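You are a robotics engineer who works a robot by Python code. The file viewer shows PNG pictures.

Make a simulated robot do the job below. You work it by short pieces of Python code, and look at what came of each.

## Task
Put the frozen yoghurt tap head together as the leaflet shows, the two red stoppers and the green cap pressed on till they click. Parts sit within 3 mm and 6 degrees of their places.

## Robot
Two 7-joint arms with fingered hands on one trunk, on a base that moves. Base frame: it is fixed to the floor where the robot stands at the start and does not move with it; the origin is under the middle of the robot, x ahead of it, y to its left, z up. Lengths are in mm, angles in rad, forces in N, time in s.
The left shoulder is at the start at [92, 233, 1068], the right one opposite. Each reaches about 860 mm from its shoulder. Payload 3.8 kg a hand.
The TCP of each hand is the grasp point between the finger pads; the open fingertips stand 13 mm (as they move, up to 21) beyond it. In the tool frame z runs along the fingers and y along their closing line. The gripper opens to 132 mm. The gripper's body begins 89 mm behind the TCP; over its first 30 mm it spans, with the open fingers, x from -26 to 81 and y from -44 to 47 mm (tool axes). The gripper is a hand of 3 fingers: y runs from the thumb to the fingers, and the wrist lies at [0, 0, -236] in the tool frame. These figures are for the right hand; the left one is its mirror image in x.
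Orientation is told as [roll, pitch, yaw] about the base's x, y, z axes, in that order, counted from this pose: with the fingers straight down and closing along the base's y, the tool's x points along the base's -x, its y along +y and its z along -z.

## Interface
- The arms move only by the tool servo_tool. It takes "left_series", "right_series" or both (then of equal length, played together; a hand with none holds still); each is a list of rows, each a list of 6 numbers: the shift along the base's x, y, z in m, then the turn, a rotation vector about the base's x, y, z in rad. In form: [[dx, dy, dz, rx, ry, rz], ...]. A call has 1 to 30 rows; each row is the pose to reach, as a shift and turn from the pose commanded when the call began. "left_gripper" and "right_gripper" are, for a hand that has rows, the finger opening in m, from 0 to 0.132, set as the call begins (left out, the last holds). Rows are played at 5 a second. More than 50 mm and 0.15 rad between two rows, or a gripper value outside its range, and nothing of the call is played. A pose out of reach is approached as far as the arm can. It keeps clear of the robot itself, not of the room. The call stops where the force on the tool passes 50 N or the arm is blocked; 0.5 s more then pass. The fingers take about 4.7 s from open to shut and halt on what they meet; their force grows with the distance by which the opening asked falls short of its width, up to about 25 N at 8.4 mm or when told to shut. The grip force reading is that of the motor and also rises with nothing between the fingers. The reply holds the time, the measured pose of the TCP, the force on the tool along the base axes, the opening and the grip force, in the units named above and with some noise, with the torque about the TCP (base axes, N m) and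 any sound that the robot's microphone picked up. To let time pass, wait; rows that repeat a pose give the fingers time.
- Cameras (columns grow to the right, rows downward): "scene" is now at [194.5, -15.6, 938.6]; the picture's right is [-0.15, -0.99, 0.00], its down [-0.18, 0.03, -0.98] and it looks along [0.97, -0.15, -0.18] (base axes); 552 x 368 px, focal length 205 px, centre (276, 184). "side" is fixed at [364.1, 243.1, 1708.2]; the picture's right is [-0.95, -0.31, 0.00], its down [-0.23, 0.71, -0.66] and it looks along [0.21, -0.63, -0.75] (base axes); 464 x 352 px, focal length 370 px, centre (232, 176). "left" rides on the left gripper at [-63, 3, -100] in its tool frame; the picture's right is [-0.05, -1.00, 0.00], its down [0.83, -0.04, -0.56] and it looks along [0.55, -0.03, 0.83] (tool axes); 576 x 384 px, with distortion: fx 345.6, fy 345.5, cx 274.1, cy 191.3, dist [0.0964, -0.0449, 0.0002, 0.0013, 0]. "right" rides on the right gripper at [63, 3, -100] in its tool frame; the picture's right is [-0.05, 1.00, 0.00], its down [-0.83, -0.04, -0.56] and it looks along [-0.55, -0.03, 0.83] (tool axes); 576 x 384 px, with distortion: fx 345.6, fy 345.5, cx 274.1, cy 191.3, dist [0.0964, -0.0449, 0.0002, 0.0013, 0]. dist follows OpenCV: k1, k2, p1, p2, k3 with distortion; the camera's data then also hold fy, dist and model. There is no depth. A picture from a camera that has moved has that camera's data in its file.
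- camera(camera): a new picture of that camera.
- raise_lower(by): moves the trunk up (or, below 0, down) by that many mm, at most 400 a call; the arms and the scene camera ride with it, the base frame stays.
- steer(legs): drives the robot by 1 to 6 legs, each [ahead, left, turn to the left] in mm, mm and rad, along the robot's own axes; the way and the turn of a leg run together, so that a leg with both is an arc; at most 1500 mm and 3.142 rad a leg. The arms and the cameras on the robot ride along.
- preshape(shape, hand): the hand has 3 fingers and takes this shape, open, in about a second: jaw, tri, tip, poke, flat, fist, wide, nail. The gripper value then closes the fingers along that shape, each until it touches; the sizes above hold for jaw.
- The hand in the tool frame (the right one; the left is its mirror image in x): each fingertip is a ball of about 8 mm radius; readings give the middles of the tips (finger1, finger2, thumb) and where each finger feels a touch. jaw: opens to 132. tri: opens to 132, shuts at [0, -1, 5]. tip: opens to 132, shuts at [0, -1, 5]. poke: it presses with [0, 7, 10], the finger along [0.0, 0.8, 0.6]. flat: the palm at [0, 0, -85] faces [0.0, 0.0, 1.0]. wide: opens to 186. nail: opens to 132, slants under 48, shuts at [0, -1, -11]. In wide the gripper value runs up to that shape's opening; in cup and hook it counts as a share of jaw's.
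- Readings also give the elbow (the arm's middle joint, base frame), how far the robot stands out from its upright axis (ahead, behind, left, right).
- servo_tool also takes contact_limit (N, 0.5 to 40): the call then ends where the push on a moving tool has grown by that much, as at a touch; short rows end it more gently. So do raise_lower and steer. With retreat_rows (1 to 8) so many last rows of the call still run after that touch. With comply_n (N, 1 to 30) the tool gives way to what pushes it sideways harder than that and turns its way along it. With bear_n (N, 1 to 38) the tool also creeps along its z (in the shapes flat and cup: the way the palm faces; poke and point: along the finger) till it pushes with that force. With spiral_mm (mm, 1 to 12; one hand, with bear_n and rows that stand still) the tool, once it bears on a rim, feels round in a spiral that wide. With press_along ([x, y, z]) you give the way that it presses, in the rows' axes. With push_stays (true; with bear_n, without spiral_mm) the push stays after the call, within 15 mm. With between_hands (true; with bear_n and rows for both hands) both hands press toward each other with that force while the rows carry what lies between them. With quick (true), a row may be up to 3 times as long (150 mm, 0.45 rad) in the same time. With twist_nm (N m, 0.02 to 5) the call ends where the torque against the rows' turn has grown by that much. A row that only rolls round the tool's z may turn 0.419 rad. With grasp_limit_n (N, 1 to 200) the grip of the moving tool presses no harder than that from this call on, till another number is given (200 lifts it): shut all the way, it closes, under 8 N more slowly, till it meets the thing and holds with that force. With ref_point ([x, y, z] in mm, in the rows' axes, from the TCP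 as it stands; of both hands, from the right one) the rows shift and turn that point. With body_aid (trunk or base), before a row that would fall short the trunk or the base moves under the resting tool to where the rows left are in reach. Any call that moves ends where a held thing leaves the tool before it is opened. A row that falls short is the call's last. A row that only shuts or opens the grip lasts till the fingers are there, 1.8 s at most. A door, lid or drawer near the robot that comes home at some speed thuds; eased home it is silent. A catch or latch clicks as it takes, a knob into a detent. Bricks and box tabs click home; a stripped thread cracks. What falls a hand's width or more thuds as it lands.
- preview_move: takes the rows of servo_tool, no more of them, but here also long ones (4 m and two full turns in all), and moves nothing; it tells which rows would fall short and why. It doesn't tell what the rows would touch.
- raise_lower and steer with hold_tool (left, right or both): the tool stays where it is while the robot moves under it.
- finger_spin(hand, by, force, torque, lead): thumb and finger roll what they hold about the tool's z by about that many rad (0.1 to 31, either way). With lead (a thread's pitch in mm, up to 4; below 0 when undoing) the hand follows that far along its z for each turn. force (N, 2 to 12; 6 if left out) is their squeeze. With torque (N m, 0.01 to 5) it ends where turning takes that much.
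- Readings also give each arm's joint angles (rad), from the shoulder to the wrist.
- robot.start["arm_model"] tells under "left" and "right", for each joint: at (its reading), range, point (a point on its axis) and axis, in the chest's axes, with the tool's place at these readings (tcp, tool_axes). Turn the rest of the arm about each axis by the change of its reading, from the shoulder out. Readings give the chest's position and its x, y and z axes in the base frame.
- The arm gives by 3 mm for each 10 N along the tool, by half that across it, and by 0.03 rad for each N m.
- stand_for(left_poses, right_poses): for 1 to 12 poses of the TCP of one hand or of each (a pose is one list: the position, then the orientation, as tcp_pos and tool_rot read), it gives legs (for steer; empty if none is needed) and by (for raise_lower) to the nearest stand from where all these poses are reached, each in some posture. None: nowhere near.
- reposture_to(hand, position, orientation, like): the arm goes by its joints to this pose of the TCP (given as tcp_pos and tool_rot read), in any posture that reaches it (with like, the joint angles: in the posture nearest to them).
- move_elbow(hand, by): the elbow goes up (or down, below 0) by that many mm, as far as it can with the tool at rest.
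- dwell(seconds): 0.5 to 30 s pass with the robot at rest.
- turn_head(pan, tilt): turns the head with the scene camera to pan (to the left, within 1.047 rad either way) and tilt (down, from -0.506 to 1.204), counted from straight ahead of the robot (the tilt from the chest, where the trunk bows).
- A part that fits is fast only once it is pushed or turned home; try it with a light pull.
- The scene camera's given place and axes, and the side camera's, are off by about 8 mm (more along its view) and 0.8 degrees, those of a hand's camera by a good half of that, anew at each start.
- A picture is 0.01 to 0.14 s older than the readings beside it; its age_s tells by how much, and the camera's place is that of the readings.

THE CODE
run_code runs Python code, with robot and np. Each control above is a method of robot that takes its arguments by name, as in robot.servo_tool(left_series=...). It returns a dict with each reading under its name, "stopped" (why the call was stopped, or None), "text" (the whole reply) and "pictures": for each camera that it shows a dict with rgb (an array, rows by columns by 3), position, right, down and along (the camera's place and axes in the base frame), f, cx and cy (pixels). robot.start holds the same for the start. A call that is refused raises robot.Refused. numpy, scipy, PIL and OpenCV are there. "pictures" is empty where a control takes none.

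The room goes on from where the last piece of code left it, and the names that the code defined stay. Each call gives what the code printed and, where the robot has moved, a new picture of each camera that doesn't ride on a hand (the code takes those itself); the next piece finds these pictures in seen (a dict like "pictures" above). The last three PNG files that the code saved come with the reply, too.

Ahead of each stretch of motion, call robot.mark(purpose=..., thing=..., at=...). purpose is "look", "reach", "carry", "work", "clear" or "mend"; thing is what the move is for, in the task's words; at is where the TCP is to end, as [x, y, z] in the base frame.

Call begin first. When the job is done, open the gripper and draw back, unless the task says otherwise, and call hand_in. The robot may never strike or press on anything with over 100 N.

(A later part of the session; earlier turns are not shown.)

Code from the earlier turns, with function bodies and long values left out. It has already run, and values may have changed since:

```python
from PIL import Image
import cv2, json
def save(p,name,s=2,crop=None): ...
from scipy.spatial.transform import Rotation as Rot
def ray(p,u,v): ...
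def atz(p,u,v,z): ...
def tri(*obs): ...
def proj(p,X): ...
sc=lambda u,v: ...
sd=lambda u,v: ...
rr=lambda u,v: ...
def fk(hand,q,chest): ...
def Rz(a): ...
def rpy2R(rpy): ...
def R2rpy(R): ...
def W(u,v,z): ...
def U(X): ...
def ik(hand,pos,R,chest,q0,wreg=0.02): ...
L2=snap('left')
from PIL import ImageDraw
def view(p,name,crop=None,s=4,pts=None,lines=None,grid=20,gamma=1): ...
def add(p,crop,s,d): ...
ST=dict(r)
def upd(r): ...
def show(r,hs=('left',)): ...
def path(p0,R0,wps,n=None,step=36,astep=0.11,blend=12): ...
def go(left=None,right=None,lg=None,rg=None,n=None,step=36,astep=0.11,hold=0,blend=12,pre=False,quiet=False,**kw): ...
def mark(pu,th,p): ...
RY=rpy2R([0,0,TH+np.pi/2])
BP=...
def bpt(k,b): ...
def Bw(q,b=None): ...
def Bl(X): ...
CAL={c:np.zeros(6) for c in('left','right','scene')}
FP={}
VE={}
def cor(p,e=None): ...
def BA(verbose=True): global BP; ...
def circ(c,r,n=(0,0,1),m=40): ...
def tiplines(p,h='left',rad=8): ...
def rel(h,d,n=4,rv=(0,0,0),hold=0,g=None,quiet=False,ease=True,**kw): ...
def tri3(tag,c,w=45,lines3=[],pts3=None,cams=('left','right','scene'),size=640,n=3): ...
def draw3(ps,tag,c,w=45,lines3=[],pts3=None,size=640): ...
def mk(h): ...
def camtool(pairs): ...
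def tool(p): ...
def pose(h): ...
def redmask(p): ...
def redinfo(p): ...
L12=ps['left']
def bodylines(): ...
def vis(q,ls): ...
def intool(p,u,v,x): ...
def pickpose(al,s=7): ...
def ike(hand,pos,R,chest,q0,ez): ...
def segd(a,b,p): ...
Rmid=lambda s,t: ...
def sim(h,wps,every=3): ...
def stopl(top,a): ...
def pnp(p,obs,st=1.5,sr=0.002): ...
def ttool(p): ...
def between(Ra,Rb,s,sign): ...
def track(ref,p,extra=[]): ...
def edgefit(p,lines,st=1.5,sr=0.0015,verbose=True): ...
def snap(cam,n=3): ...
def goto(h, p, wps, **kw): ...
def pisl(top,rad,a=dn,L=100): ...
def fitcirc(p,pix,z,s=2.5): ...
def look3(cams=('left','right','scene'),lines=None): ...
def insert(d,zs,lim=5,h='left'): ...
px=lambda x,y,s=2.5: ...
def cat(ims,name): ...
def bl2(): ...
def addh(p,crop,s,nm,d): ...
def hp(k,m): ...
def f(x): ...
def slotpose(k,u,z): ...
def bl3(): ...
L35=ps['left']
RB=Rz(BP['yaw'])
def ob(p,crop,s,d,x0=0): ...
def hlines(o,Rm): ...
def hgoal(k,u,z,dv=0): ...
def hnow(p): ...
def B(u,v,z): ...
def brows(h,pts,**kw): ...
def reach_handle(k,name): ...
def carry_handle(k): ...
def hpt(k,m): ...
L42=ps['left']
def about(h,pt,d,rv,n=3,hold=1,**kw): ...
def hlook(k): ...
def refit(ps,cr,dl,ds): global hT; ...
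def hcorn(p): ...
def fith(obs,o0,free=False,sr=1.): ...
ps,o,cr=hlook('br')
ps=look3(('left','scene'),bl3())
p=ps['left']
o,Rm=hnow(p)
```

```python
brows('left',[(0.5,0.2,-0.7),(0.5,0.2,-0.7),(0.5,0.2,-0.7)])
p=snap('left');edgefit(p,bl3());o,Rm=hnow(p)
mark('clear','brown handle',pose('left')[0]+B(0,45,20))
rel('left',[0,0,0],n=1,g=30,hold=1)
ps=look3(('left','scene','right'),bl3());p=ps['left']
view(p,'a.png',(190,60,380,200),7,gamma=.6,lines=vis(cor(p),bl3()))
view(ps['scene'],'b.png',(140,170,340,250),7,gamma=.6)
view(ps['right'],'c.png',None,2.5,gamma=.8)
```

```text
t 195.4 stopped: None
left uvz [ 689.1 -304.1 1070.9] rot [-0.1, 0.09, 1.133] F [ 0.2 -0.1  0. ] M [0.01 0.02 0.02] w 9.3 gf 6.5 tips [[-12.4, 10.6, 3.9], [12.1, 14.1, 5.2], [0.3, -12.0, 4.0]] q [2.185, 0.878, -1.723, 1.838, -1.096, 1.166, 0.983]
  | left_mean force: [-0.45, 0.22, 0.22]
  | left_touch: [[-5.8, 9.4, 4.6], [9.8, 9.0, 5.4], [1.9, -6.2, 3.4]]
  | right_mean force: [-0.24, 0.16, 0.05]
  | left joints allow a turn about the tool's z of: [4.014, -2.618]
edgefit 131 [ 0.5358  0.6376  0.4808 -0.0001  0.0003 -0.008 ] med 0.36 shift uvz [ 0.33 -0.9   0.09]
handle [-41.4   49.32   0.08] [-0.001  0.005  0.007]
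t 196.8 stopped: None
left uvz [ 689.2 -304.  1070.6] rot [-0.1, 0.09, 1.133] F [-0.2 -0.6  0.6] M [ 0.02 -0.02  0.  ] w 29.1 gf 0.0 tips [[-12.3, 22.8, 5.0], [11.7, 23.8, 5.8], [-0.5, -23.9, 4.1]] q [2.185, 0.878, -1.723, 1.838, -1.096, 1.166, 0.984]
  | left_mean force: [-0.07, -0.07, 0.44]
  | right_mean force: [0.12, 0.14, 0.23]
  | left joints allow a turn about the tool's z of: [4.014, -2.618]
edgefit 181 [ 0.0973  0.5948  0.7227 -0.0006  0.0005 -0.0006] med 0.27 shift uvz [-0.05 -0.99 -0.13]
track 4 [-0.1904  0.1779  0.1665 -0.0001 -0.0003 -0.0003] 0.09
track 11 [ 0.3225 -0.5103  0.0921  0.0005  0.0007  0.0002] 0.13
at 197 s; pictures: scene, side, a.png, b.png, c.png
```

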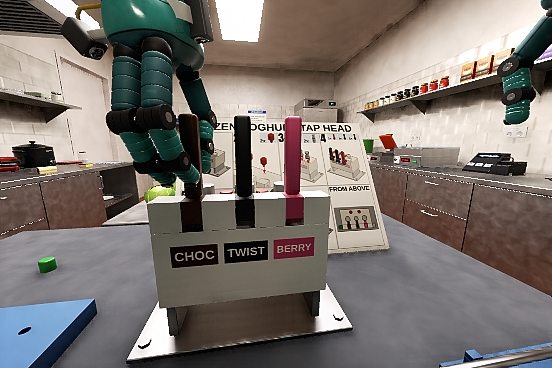

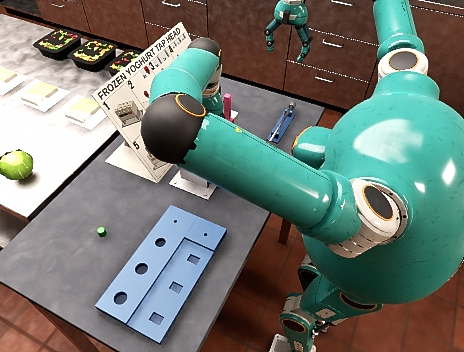

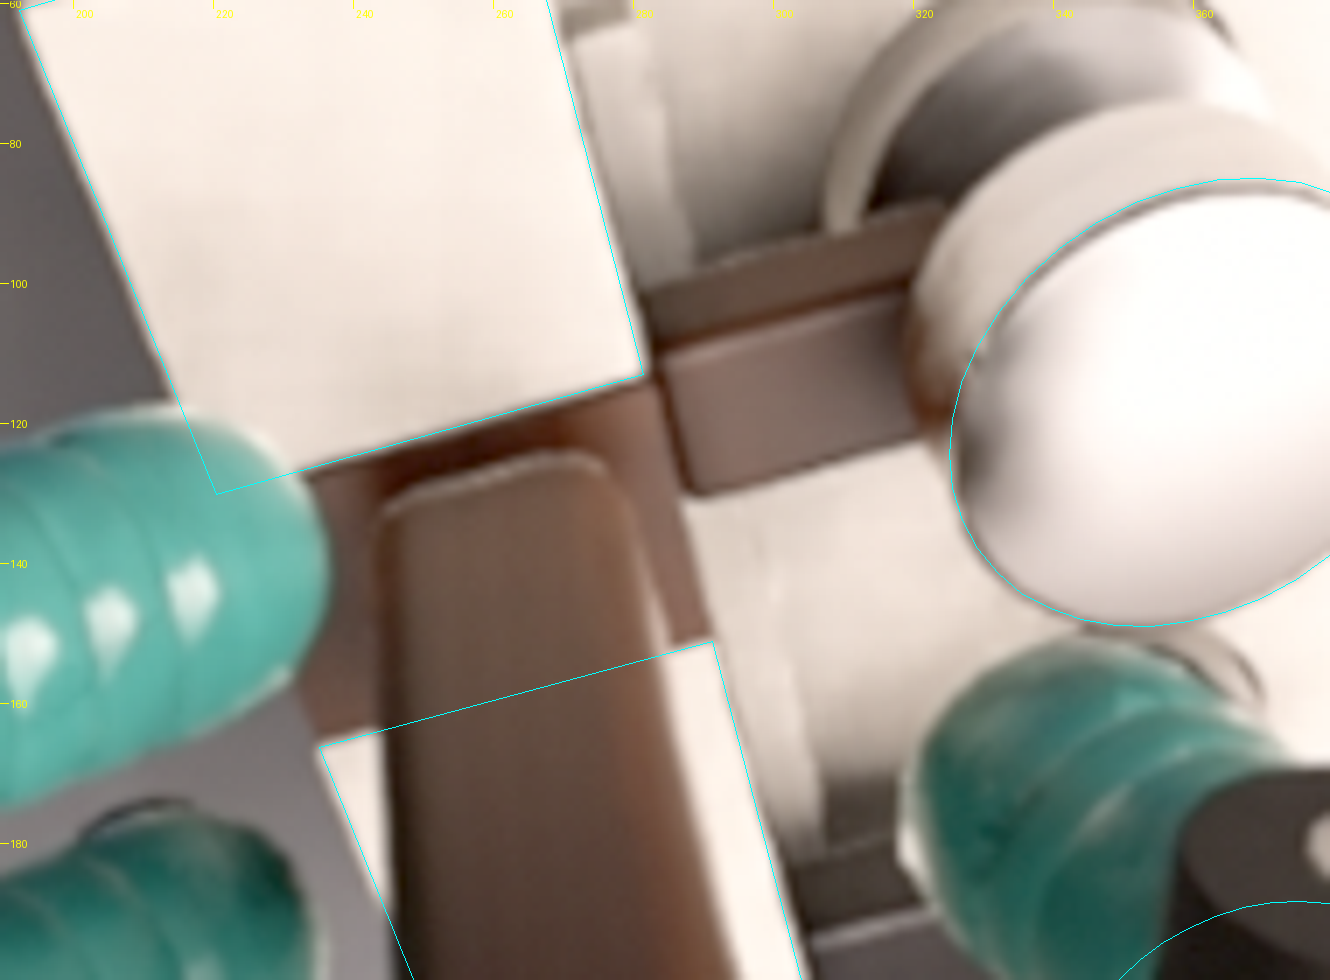

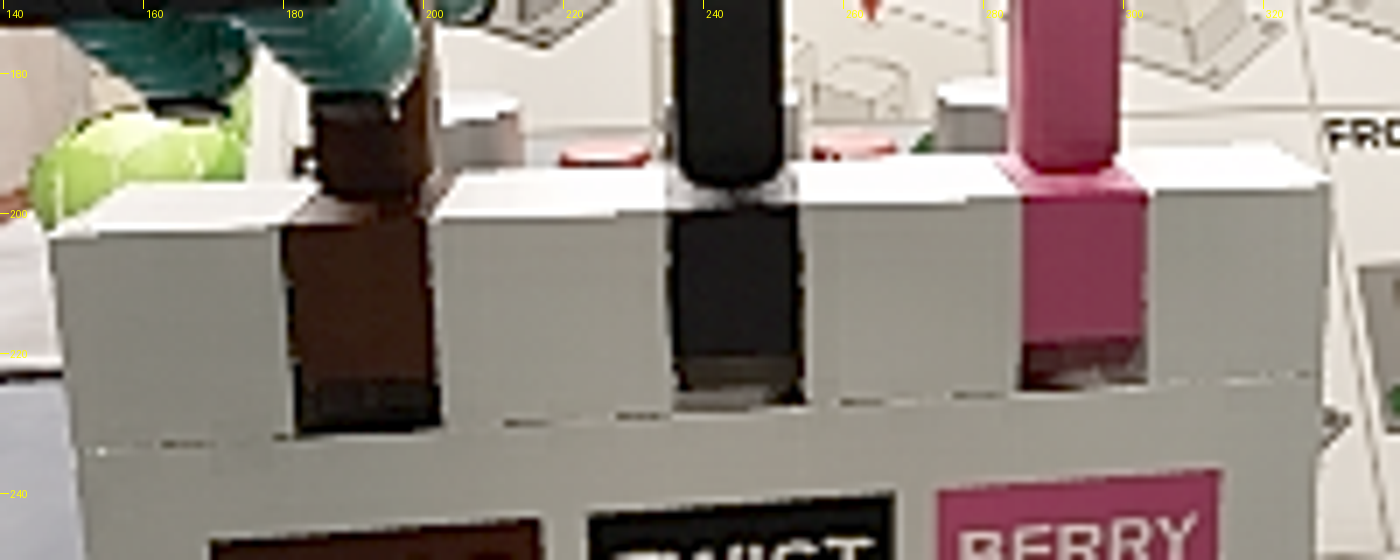

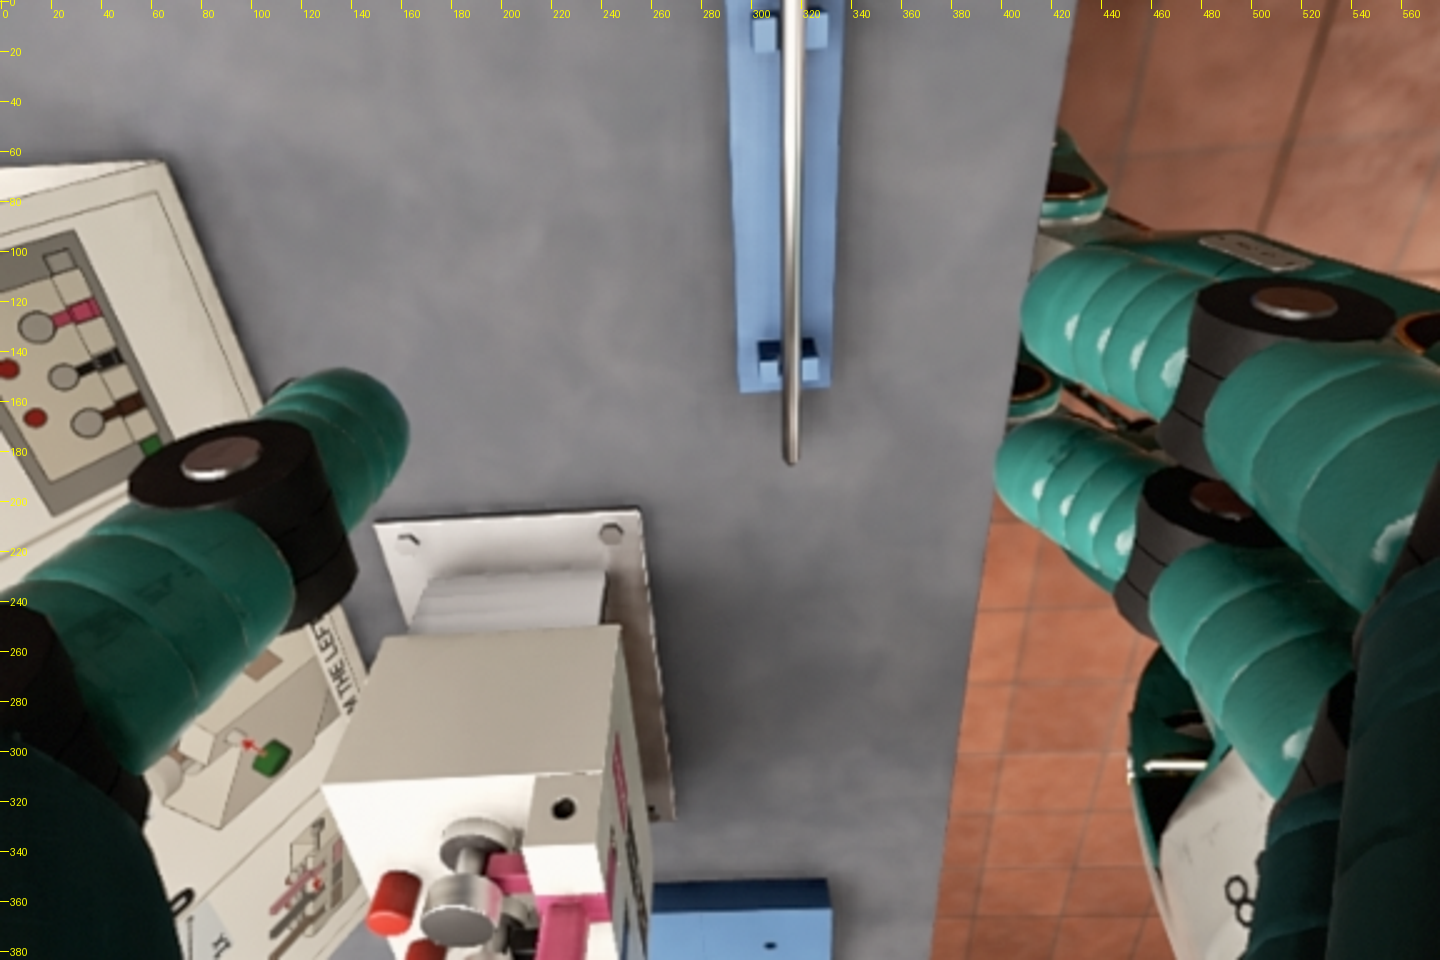

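```python
R40=ps['right'];S40=ps['scene'];L40=ps['left'];D40=snap('side')
pics={k:v for k,v in globals().items() if isinstance(v,dict) and 'rgb' in v and 'cam' in v}
for k,v in pics.items():
    q=cor(v);X=np.array([W(597,-512,908),W(597,-705,908)]);
    print(k,v['cam'],U(q['position']).round(0),proj(q,X).round(0).tolist(),((X-q['position'])@q['along']).round(0), id(v) in VE)
```

```text
p left [ 696. -230. 1167.] [[224.0, 253.0], [267.0, 336.0]] [386. 509.] True
L0 left [ 451.  219. 1192.] [[-2978.0, 911.0], [-7279.0, 1280.0]] [235. 256.] False
R0 right [ 310.  -76. 1159.] [[-190.0, 260.0], [-217.0, 231.0]] [349. 341.] False
S0 scene [188.  11. 937.] [[536.0, 159.0], [631.0, 159.0]] [410. 411.] False
Traceback (most recent call last):
  File "code110", line 4, in <module>
    q=cor(v);X=np.array([W(597,-512,908),W(597,-705,908)]);
  File "code12", line 25, in cor
    if e is None: e=CAL[p['cam']]+VE.get(id(p),0)
                    ~~~^^^^^^^^^^
KeyError: 'side'
at 197 s; pictures: none, as the robot has not moved
```

```python
for k,v in pics.items():
    if v['cam']=='side':continue
    q=cor(v);X=np.array([W(597,-512,908),W(597,-705,908)]);u=proj(q,X)
    if ((u>0).all(1)&(u<[576,384]).all(1)).any(): print(k,v['cam'],U(q['position']).round(0),u.round(0).tolist(),((X-q['position'])@q['along']).round(0), id(v) in VE)
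```

```text
p left [ 696. -230. 1167.] [[224.0, 253.0], [267.0, 336.0]] [386. 509.] True
S0 scene [188.  11. 937.] [[536.0, 159.0], [631.0, 159.0]] [410. 411.] False
S1 scene [ 205.   13. 1090.] [[529.0, 234.0], [622.0, 234.0]] [422. 423.] True
L1 left [ 453.  220. 1308.] [[407.0, 151.0], [-359.0, 329.0]] [332. 353.] False
L2 left [ 751. -190. 1311.] [[538.0, 118.0], [698.0, 124.0]] [429. 435.] True
R2 right [ 570. -460. 1278.] [[222.0, -2.0], [14.0, 8.0]] [326. 334.] True
S2 scene [ 477. -357. 1091.] [[434.0, 363.0], [605.0, 332.0]] [174. 203.] True
L3 left [ 737.  -80. 1152.] [[404.0, 365.0], [468.0, 425.0]] [441. 525.] True
R3 right [ 623. -715. 1226.] [[311.0, 185.0], [313.0, -30.0]] [376. 270.] True
S3 scene [ 477. -357. 1091.] [[434.0, 363.0], [604.0, 332.0]] [174. 203.] True
L6 left [ 771. -192. 1174.] [[328.0, 315.0], [406.0, 384.0]] [421. 505.] True
S6 scene [ 477. -357. 1092.] [[434.0, 364.0], [604.0, 333.0]] [175. 203.] False
R6 right [ 623. -715. 1226.] [[312.0, 184.0], [313.0, -31.0]] [376. 270.] False
L7 left [ 771. -192. 1174.] [[328.0, 315.0], [406.0, 384.0]] [421. 506.] True
L8 left [ 817. -149. 1133.] [[321.0, 378.0], [400.0, 438.0]] [422. 507.] True
qq left [ 771. -191. 1177.] [[330.0, 310.0], [408.0, 378.0]] [425. 510.] False
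S8 scene [ 477. -357. 1092.] [[434.0, 364.0], [604.0, 333.0]] [175. 203.] False
L12 left [ 804. -331. 1154.] [[226.0, 277.0], [332.0, 362.0]] [355. 440.] False
L13 left [ 803. -331. 1129.] [[223.0, 297.0], [335.0, 383.0]] [334. 418.] False
L19 left [ 788. -218. 1113.] [[164.0, 183.0], [235.0, 232.0]] [387. 555.] True
S19 scene [ 477. -357. 1094.] [[434.0, 366.0], [604.0, 335.0]] [175. 203.] True
ql left [ 787. -215. 1114.] [[166.0, 181.0], [237.0, 230.0]] [390. 558.] False
qs scene [ 470. -359. 1092.] [[424.0, 354.0], [588.0, 325.0]] [182. 211.] False
L20 left [ 789. -219. 1096.] [[163.0, 196.0], [235.0, 242.0]] [379. 547.] True
L21 left [ 788. -218. 1088.] [[164.0, 203.0], [236.0, 247.0]] [375. 543.] True
L22 left [ 788. -218. 1093.] [[163.0, 198.0], [236.0, 243.0]] [378. 545.] True
L23 left [ 786. -271. 1130.] [[183.0, 310.0], [258.0, 403.0]] [348. 449.] True
L35 left [ 631. -341. 1177.] [[226.0, 179.0], [228.0, 314.0]] [317. 425.] True
L39 left [ 647. -290. 1176.] [[208.0, 221.0], [214.0, 338.0]] [344. 452.] True
L40 left [ 696. -230. 1167.] [[224.0, 253.0], [267.0, 336.0]] [386. 509.] True
L41 left [ 652. -288. 1174.] [[204.0, 220.0], [220.0, 334.0]] [344. 457.] True
L42 left [ 655. -287. 1174.] [[201.0, 221.0], [217.0, 334.0]] [345. 457.] True
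R40 right [ 623. -715. 1226.] [[311.0, 185.0], [313.0, -30.0]] [376. 270.] True
S40 scene [ 477. -357. 1093.] [[434.0, 365.0], [605.0, 334.0]] [175. 203.] True
at 197 s; pictures: none, as the robot has not moved
```

```python
edgefit(L12,bodylines())
draw3({'R40':R40,'L35':L35,'L12':L12},'a.png',W(597,-520,908),35,pts3=[W(597,-512,908)],size=640)
draw3({'L35':L35,'L12':L12,'L42':L42},'b.png',W(597,-690,908),45,pts3=[W(597,-705,908)],size=640)
view(S40,'c.png',(420,325,552,368),12,gamma=.7,grid=10)
```

```text
edgefit 167 [ 0.0769 -0.6853  0.8803 -0.0001  0.0008 -0.0004] med 0.19 shift uvz [ 0.18 -0.05 -1.1 ]
R40 crop (279, 146) s 10.0
L35 crop (188, 149) s 8.649
L12 crop (197, 249) s 9.697
L35 crop (190, 268) s 8.649
L12 crop (289, 322) s 9.143
L42 crop (182, 293) s 9.412
at 197 s; pictures: a.png, b.png, c.png
```

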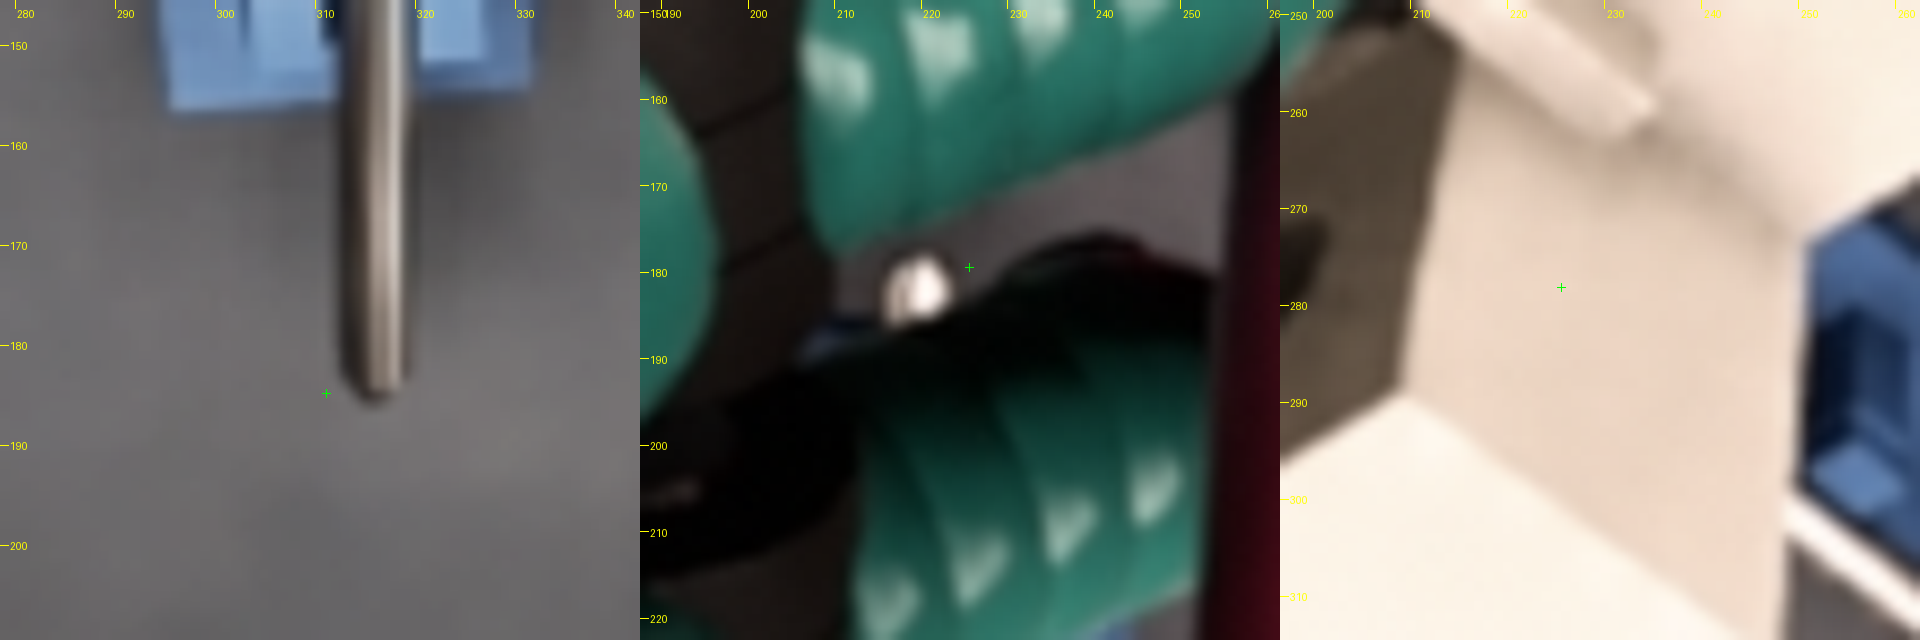

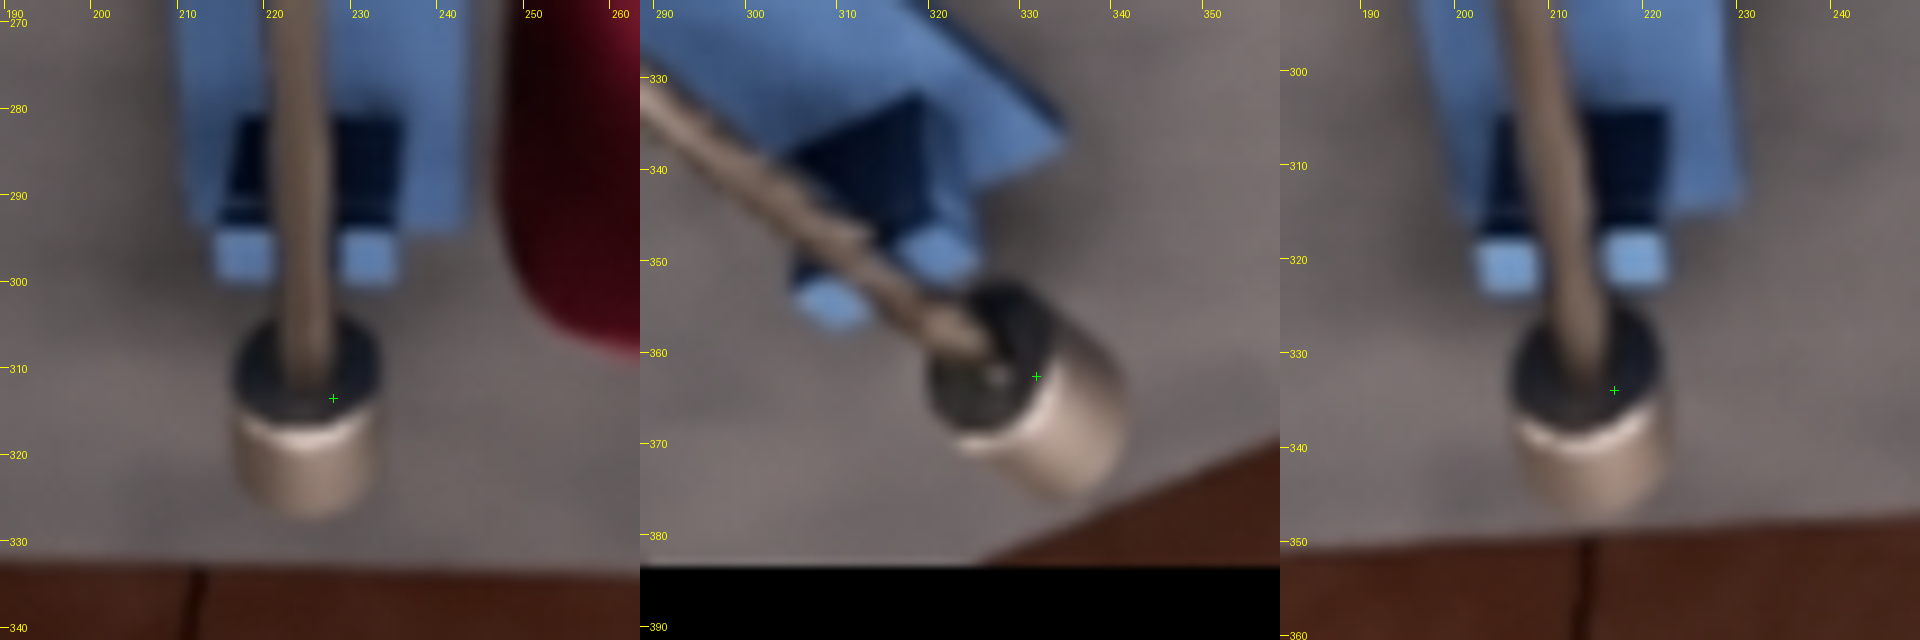

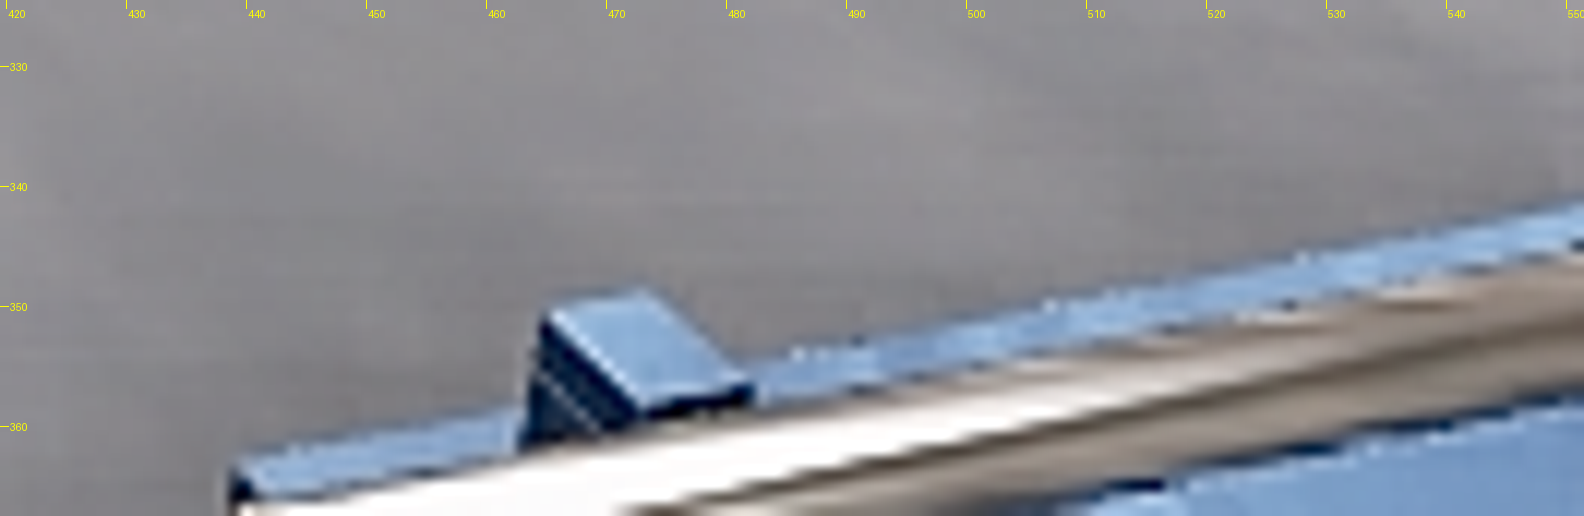

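```python
def pp(p,c,s,x,y,i=0): return (cor(p),c[0]+(x-640*i)/s-.5,c[1]+y/s-.5)
tip,e=tri(pp(R40,(279,146),10,374,390),pp(L35,(188,149),8.649,917,278,1));print('tip',U(tip),e)
hd,e=tri(pp(L35,(190,268),8.649,306,372),pp(L12,(289,322),9.143,992,358,1),pp(L42,(182,293),9.412,1587,372,2));print('head inner',U(hd),e)
f1,e=tri(pp(L35,(190,268),8.649,368,257),pp(L12,(289,322),9.143,940,253,1),pp(L42,(182,293),9.412,1635,257,2),(cor(R40),305.3,13.5));print('fork',U(f1),e)
f2,e=tri(pp(L35,(190,268),8.649,243,256),pp(L12,(289,322),9.143,832,304,1),pp(L42,(182,293),9.412,1508,267,2),(cor(R40),325.8,12.2));print('fork',U(f2),e)
f3,e=tri((cor(R40),306.8,147.7),pp(S40,(420,325),12,647,348));print('fork tip side',U(f3),e)
ax=(tip-hd)/np.linalg.norm(tip-hd);print(np.linalg.norm(tip-hd),U(ax))
def pinlines(hd,ax,L=191,hl=20,r=4,hr=10):
    e=np.cross(ax,[0,0,1]);e/=np.linalg.norm(e)
    return [circ(hd,hr,ax),circ(hd-ax*hl,hr,ax),circ(hd+ax*(L-3),r,ax),circ(hd+ax*L,2,ax)]+[np.array([hd+s*e*r+ax*t for t in np.linspace(0,L-3,20)]) for s in(-1,1)]
draw3({'L35':L35,'L12':L12,'L42':L42},'b.png',W(597,-690,908),45,lines3=pinlines(hd,ax),size=640)
view(R40,'a.png',(260,0,380,200),6,lines=vis(cor(R40),pinlines(hd,ax)))
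```

```text
tip [ 591.79544483 -512.92276366  909.1       ] [0.2, 0.2]
head inner [ 593.27468299 -700.71036137  906.9       ] [0.2, 0.8, 0.7]
fork [ 602.01443401 -676.22941465  906.8       ] [0.2, 0.6, 0.3, 0.5]
fork [ 585.18240735 -675.94152863  907.5       ] [0.2, 1.0, 0.4, 0.9]
fork tip side [ 601.21400075 -556.50464985  907.        ] [0.2, 0.2]
187.80630979815348 [-0.0078764   0.99990036  0.0117142 ]
L35 crop (190, 268) s 8.649
L12 crop (289, 322) s 9.143
L42 crop (182, 293) s 9.412
at 197 s; pictures: b.png, a.png
```

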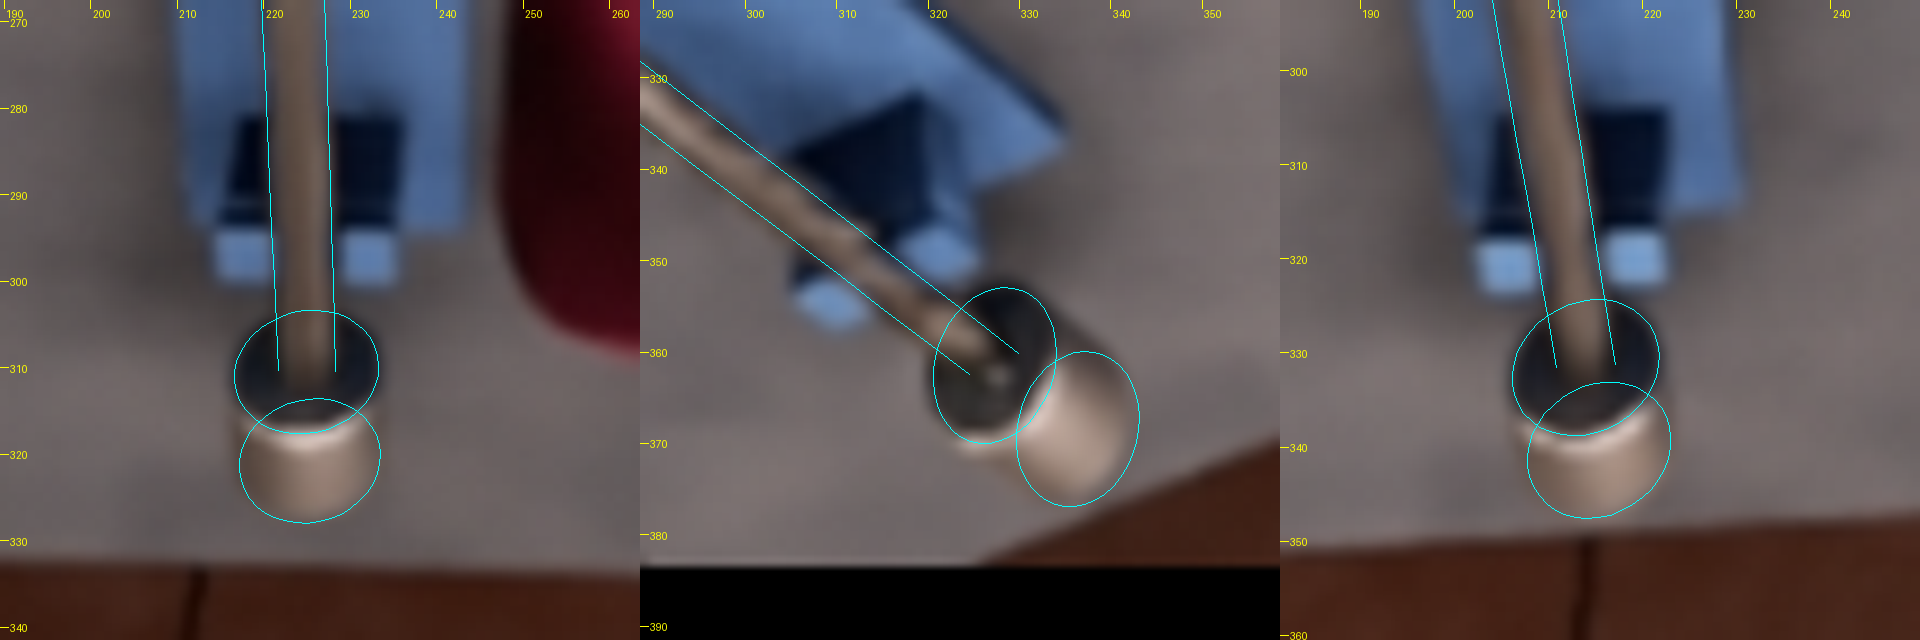

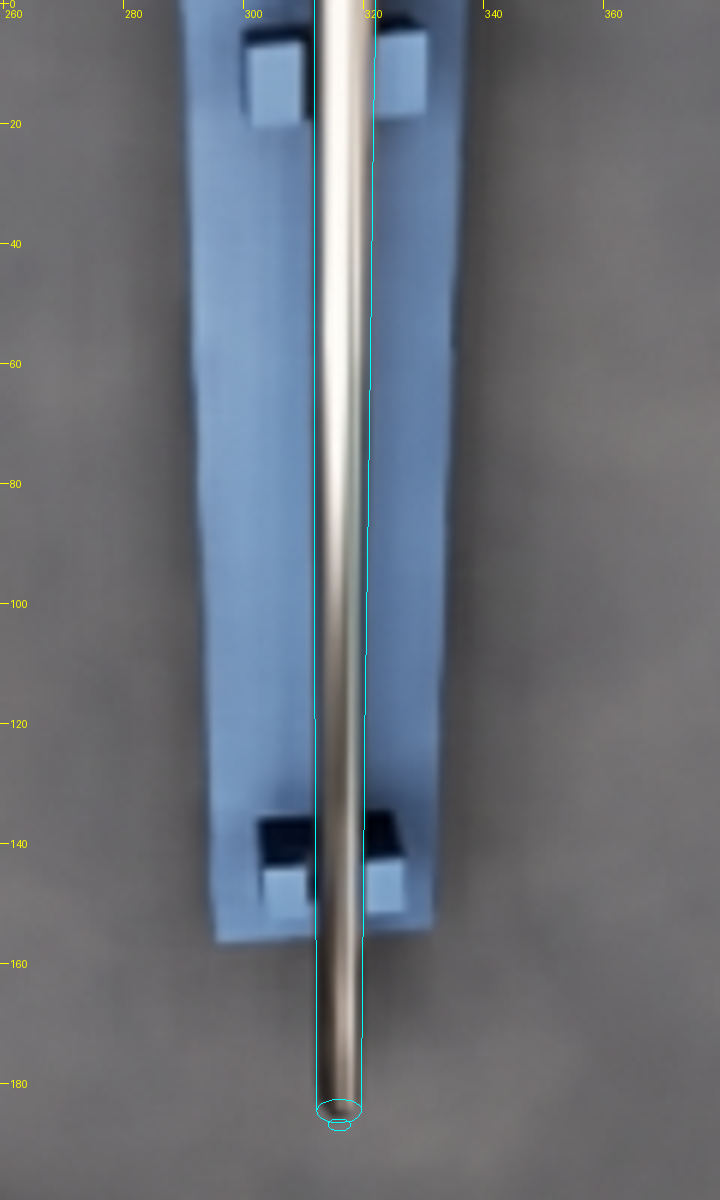

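```python
def strips(ps,hd,ax,name='a.png',t0=-25,t1=200,hw=12,s=7,sv=12,r=4,gamma=.7):
    ims=[]
    for k,p in ps.items():
        q=cor(p);n=np.cross(ax,hd-q['position']);n/=np.linalg.norm(n)
        nu=RB.T@n
        if nu[np.abs(nu).argmax()]<0:n=-n
        T,Y=np.meshgrid(np.arange(t0,t1,1/s)+.5/s,np.arange(hw,-hw,-1/sv)-.5/sv)
        X=hd+T[...,None]*ax+Y[...,None]*n;u=proj(q,X.reshape(-1,3)).reshape(*T.shape,2).astype(np.float32)
        a=cv2.remap((255*(p['rgb']/255.)**gamma).astype(np.uint8),u[...,0],u[...,1],cv2.INTER_CUBIC)
        im=Image.fromarray(a);d=ImageDraw.Draw(im)
        for t in range(int(-(-t0//10)*10),int(t1),10):
            x=(t-t0)*s;d.text((x+2,0),str(t),fill='yellow');d.line([(x,0),(x,10)],fill='yellow')
            for y in(-r,r): d.line([(x-8,(hw-y)*sv),(x+8,(hw-y)*sv)],fill='lime')
        d.text((4,14),k+' up='+str((RB.T@n).round(2)),fill='cyan');ims.append(im);print(k,(RB.T@n).round(3))
    o=Image.new('RGB',(ims[0].width,sum(i.height for i in ims)));y=0
    for i in ims:o.paste(i,(0,y));y+=i.height
    o.save(name)
PH=W(593.0,-700.7,908);PA=W(-0.006,1,0);PA/=np.linalg.norm(PA)
strips(dict(R40=R40,S40=S40,L12=L12,L42=L42,L2=L2),PH,PA)
```

```text
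R40 [ 0.996 -0.003 -0.093]
S40 [ 0.851 -0.003  0.526]
L12 [ 0.755 -0.002 -0.656]
L42 [ 0.972 -0.003 -0.236]
L2 [ 0.928 -0.003 -0.372]
at 197 s; pictures: a.png
```

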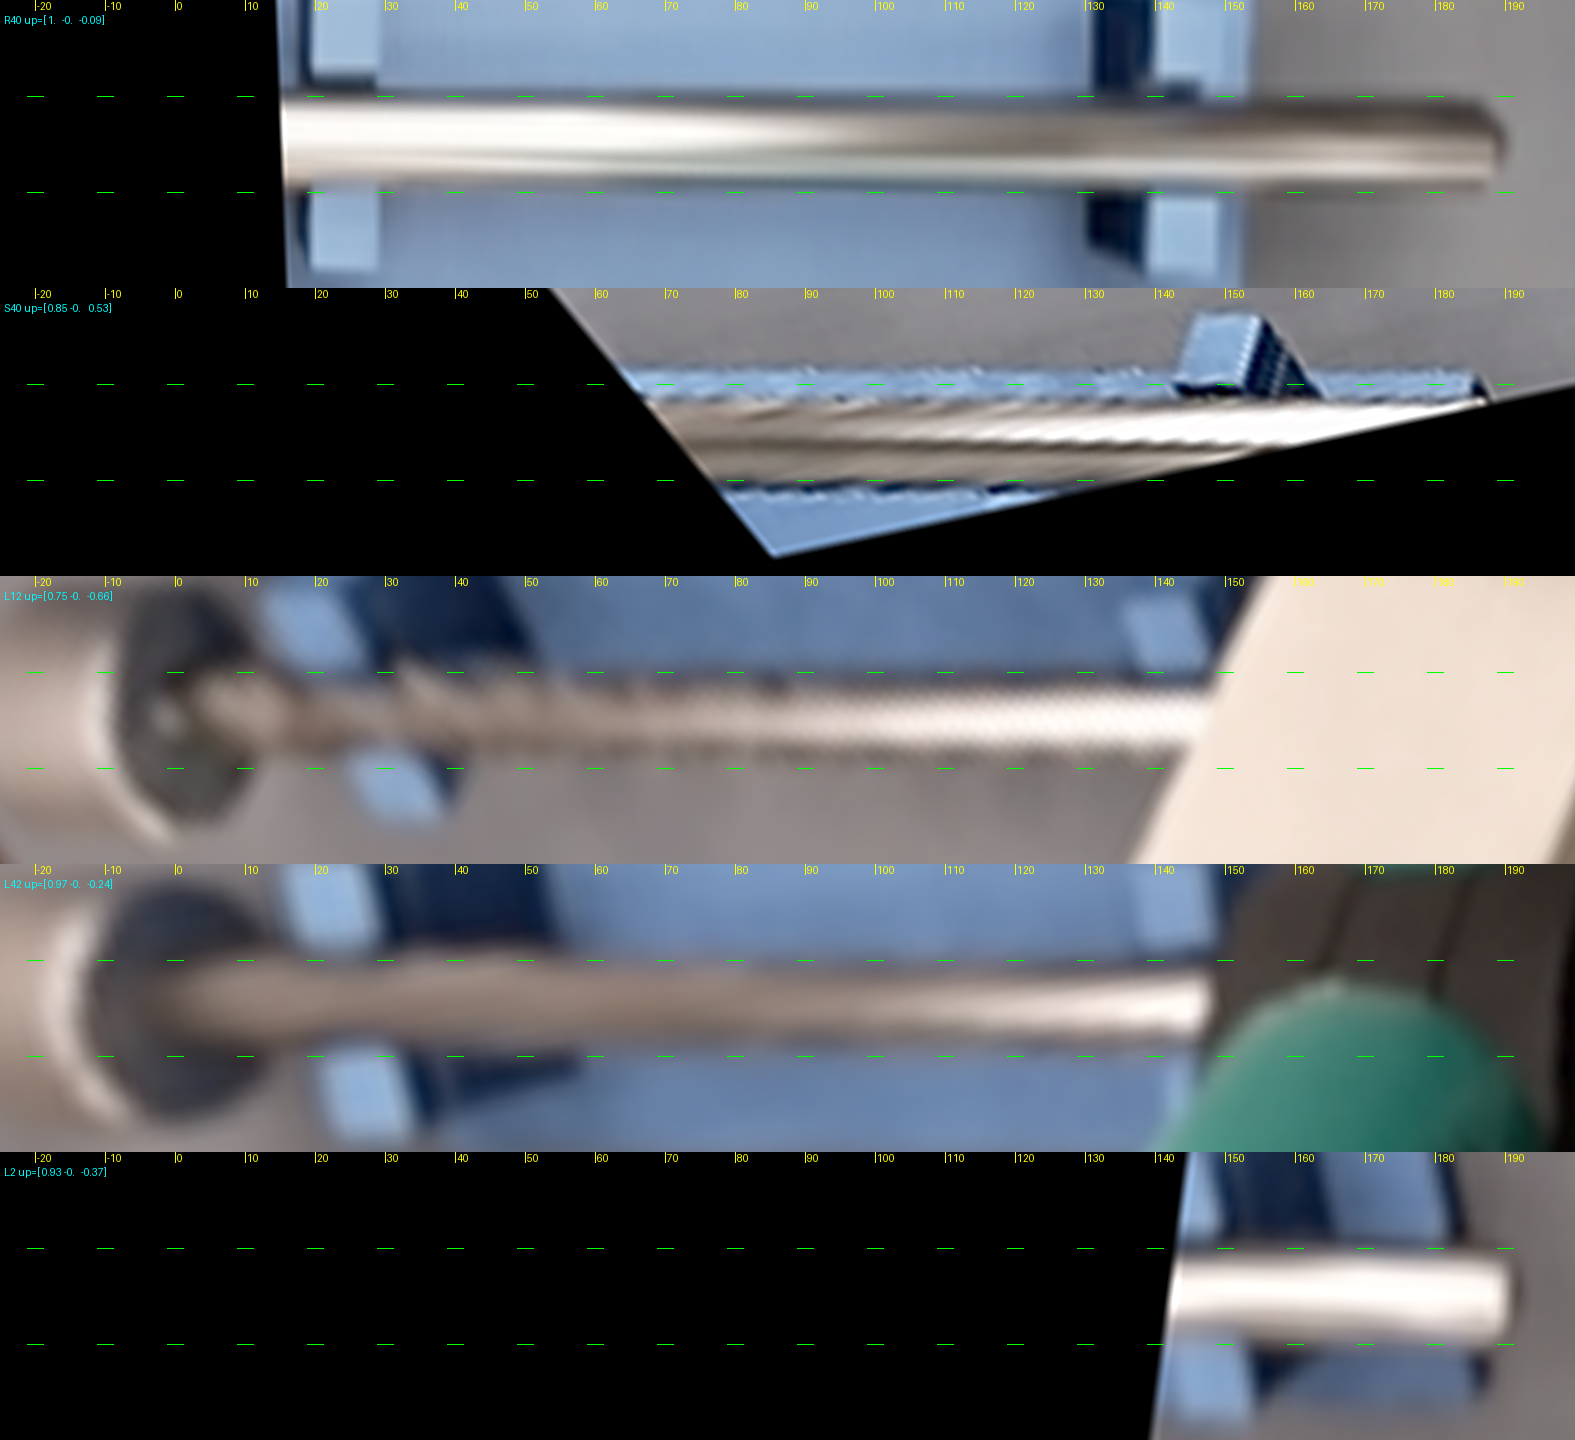

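```python
PH=W(592.8,-700.7,907.2);PA=RB[:,1]*.5+PA*.5;PA/=np.linalg.norm(PA)
for k,v in pics.items():
    if v['cam']=='side':continue
    q=cor(v);X=FP['cap'][None];u=proj(q,X)
    if ((u>0).all(1)&(u<[576,384]).all(1)).any(): print(k,v['cam'],U(q['position']).round(0),u.round(0).tolist(),((X-q['position'])@q['along']).round(0), id(v) in VE)
print(RY,ST['right_joint angles'])
RG=rpy2R([0,0,BP['yaw']+np.pi/2]);gp=PH+PA*61+[0,0,4.3]
print(U(gp))
hole=Bw([BP['pu'],-BP['hw'],BP['pz']])
go(right=[(gp+[0,0,60],RG),(gp,RG)],pre=True)
go(right=[(gp+[0,0,60],RG),(hole+B(0,-135,4.3),RG),(hole+B(0,-25,4.3),RG)],pre=True)
P,R=pose('right');chest=(np.array(ST['chest position']),np.array(ST['chest axes']));q=np.array(ST['right_joint angles'])
for X in [gp+[0,0,100],gp,hole+B(0,-135,4),hole+B(0,-25,4)]:
    q,e,er,pts=ik('right',X,RG,chest,q);print(q.round(2),round(e,1),U(pts[3]).round(0),U(pts[5]).round(0))
print([j['range'] for j in robot.start['arm_model']['right']['joints']] if 'joints' in robot.start['arm_model']['right'] else robot.start['arm_model']['right'].keys())
print(U(ttool(R40)[0]-tool(R40)[0]),Rot.from_matrix(ttool(R40)[1]@tool(R40)[1].T).as_rotvec(),CAL)
```

```text
S0 scene [188.  11. 937.] [[283.0, 156.0]] [659.] False
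S1 scene [ 205.   13. 1090.] [[284.0, 203.0]] [671.] True
R1 right [ 312.  -74. 1276.] [[281.0, 335.0]] [610.] True
S2 scene [ 477. -357. 1091.] [[46.0, 258.0]] [350.] True
S3 scene [ 477. -357. 1091.] [[46.0, 258.0]] [350.] True
S6 scene [ 477. -357. 1092.] [[46.0, 259.0]] [350.] False
S8 scene [ 477. -357. 1092.] [[47.0, 258.0]] [350.] False
S19 scene [ 477. -357. 1094.] [[47.0, 259.0]] [350.] True
qs scene [ 470. -359. 1092.] [[48.0, 255.0]] [356.] False
S40 scene [ 477. -357. 1093.] [[47.0, 259.0]] [350.] True
[[-0.14943813 -0.98877108  0.        ]
 [-0.98877108  0.14943813  0.        ]
 [ 0.          0.         -1.        ]] [1.485, 1.595, -0.852, 2.042, 1.979, -1.826, -2.246]
[ 592.33419519 -639.7017785   911.5       ]
9 every row is in reach
right fingertips at the last pose, as now bent (base frame): [[440.0, -727.0, 904.0], [444.0, -703.0, 904.0], [538.0, -729.0, 906.0]]
14 every row is in reach
right fingertips at the last pose, as now bent (base frame): [[558.0, -571.0, 1023.0], [561.0, -547.0, 1023.0], [655.0, -573.0, 1025.0]]
[ 1.26  1.63 -0.95  2.31  1.79 -1.53 -2.14] 0.0 [ 411. -877. 1254.] [ 592. -640. 1248.]
[ 1.07  1.54 -1.08  2.32  1.5  -1.36 -2.1 ] 0.0 [ 423. -878. 1211.] [ 592. -640. 1148.]
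[ 1.44  1.26 -1.02  1.97  1.72 -1.69 -2.1 ] 0.0 [ 514. -820. 1228.] [ 686. -578. 1267.]
[ 1.56  0.97 -1.08  1.92  1.69 -1.71 -1.85] 0.0 [ 578. -744. 1223.] [ 685. -468. 1267.]
dict_keys(['at', 'range', 'point', 'axis', 'slides', 'tcp', 'tool_axes'])
[-0.4203483  -0.39662864 -0.38810701] [-0.00033314  0.00074814  0.00021142] {'left': array([-1.03696914,  0.28528165, -2.73023482, -0.00663427, -0.00152233,  0.0119335 ]), 'right': array([-0.93868597,  3.44213794,  5.83093099,  0.00978259, -0.01210945,  0.000428  ]), 'scene': array([ 3.02475964,  2.76955598, -6.29324192, -0.00692163,  0.00299693,  0.00025735])}
at 197 s; pictures: scene, side
```

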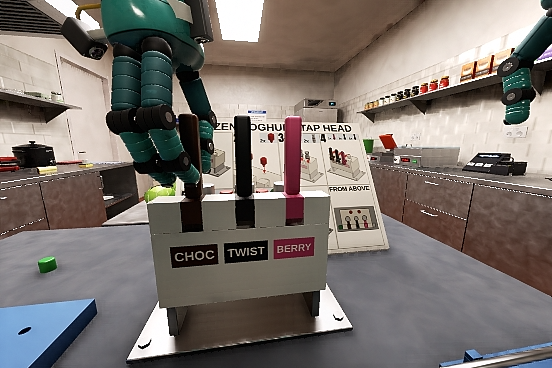

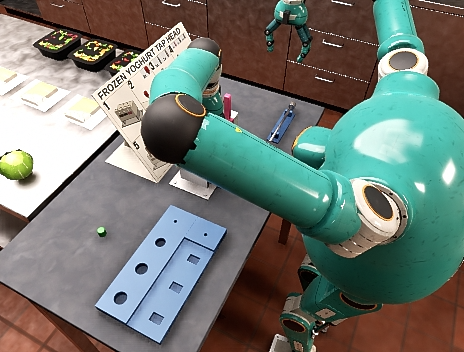

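```python
P,R=pose('left')
mark('reach','steel pin',gp)
go(left=[(P-R[:,0]*40+[0,0,12],R),(P-R[:,0]*62+[0,0,35],R)],right=[(gp+[0,0,70],RG),(gp+[0,0,1],RG)],rg=30,n=13,hold=1)
R41=snap('right');L43=snap('left');q=cor(R41)
view(R41,'a.png',None,2.5,lines=vis(q,pinlines(PH,PA,190)[2:4]+[l[4:] for l in pinlines(PH,PA,190)[4:]]+bodylines()),pts=proj(q,[f1,f2,f3]))
view(L43,'b.png',None,2.5)
P,R=tool(R41);print(R.T@(PH+PA*61-P),R.T@PA)
```

```text
t 199.7 stopped: None
left uvz [ 706.7 -244.7 1102.2] rot [-0.1, 0.09, 1.133] F [0.1 0.5 0.5] M [-0.02 -0.   -0.04] w 29.2 gf 0.1 tips [[-12.3, 22.8, 5.0], [11.7, 23.8, 5.8], [-0.5, -23.9, 4.1]] q [2.176, 1.03, -1.709, 1.817, -1.066, 1.262, 0.831]
right uvz [ 591.4 -641.7  910.1] rot [0.0, -0.003, 1.427] F [-0.4 -0.1  0.2] M [-0.01 -0.01 -0.03] w 30.5 gf 0.1 tips [[11.7, 22.7, 5.1], [-12.1, 22.1, 6.0], [-0.7, -24.2, 3.2]] q [1.063, 1.553, -1.075, 2.318, 1.51, -1.356, -2.107]
  | left joints allow a turn about the tool's z of: [3.84, -2.618]
  | right joints allow a turn about the tool's z of: [5.061, -0.873]
[-2.07393611 -1.06770822  3.21270178] [-0.99999762 -0.00104516  0.00191437]
at 200 s; pictures: scene, side, a.png, b.png
```

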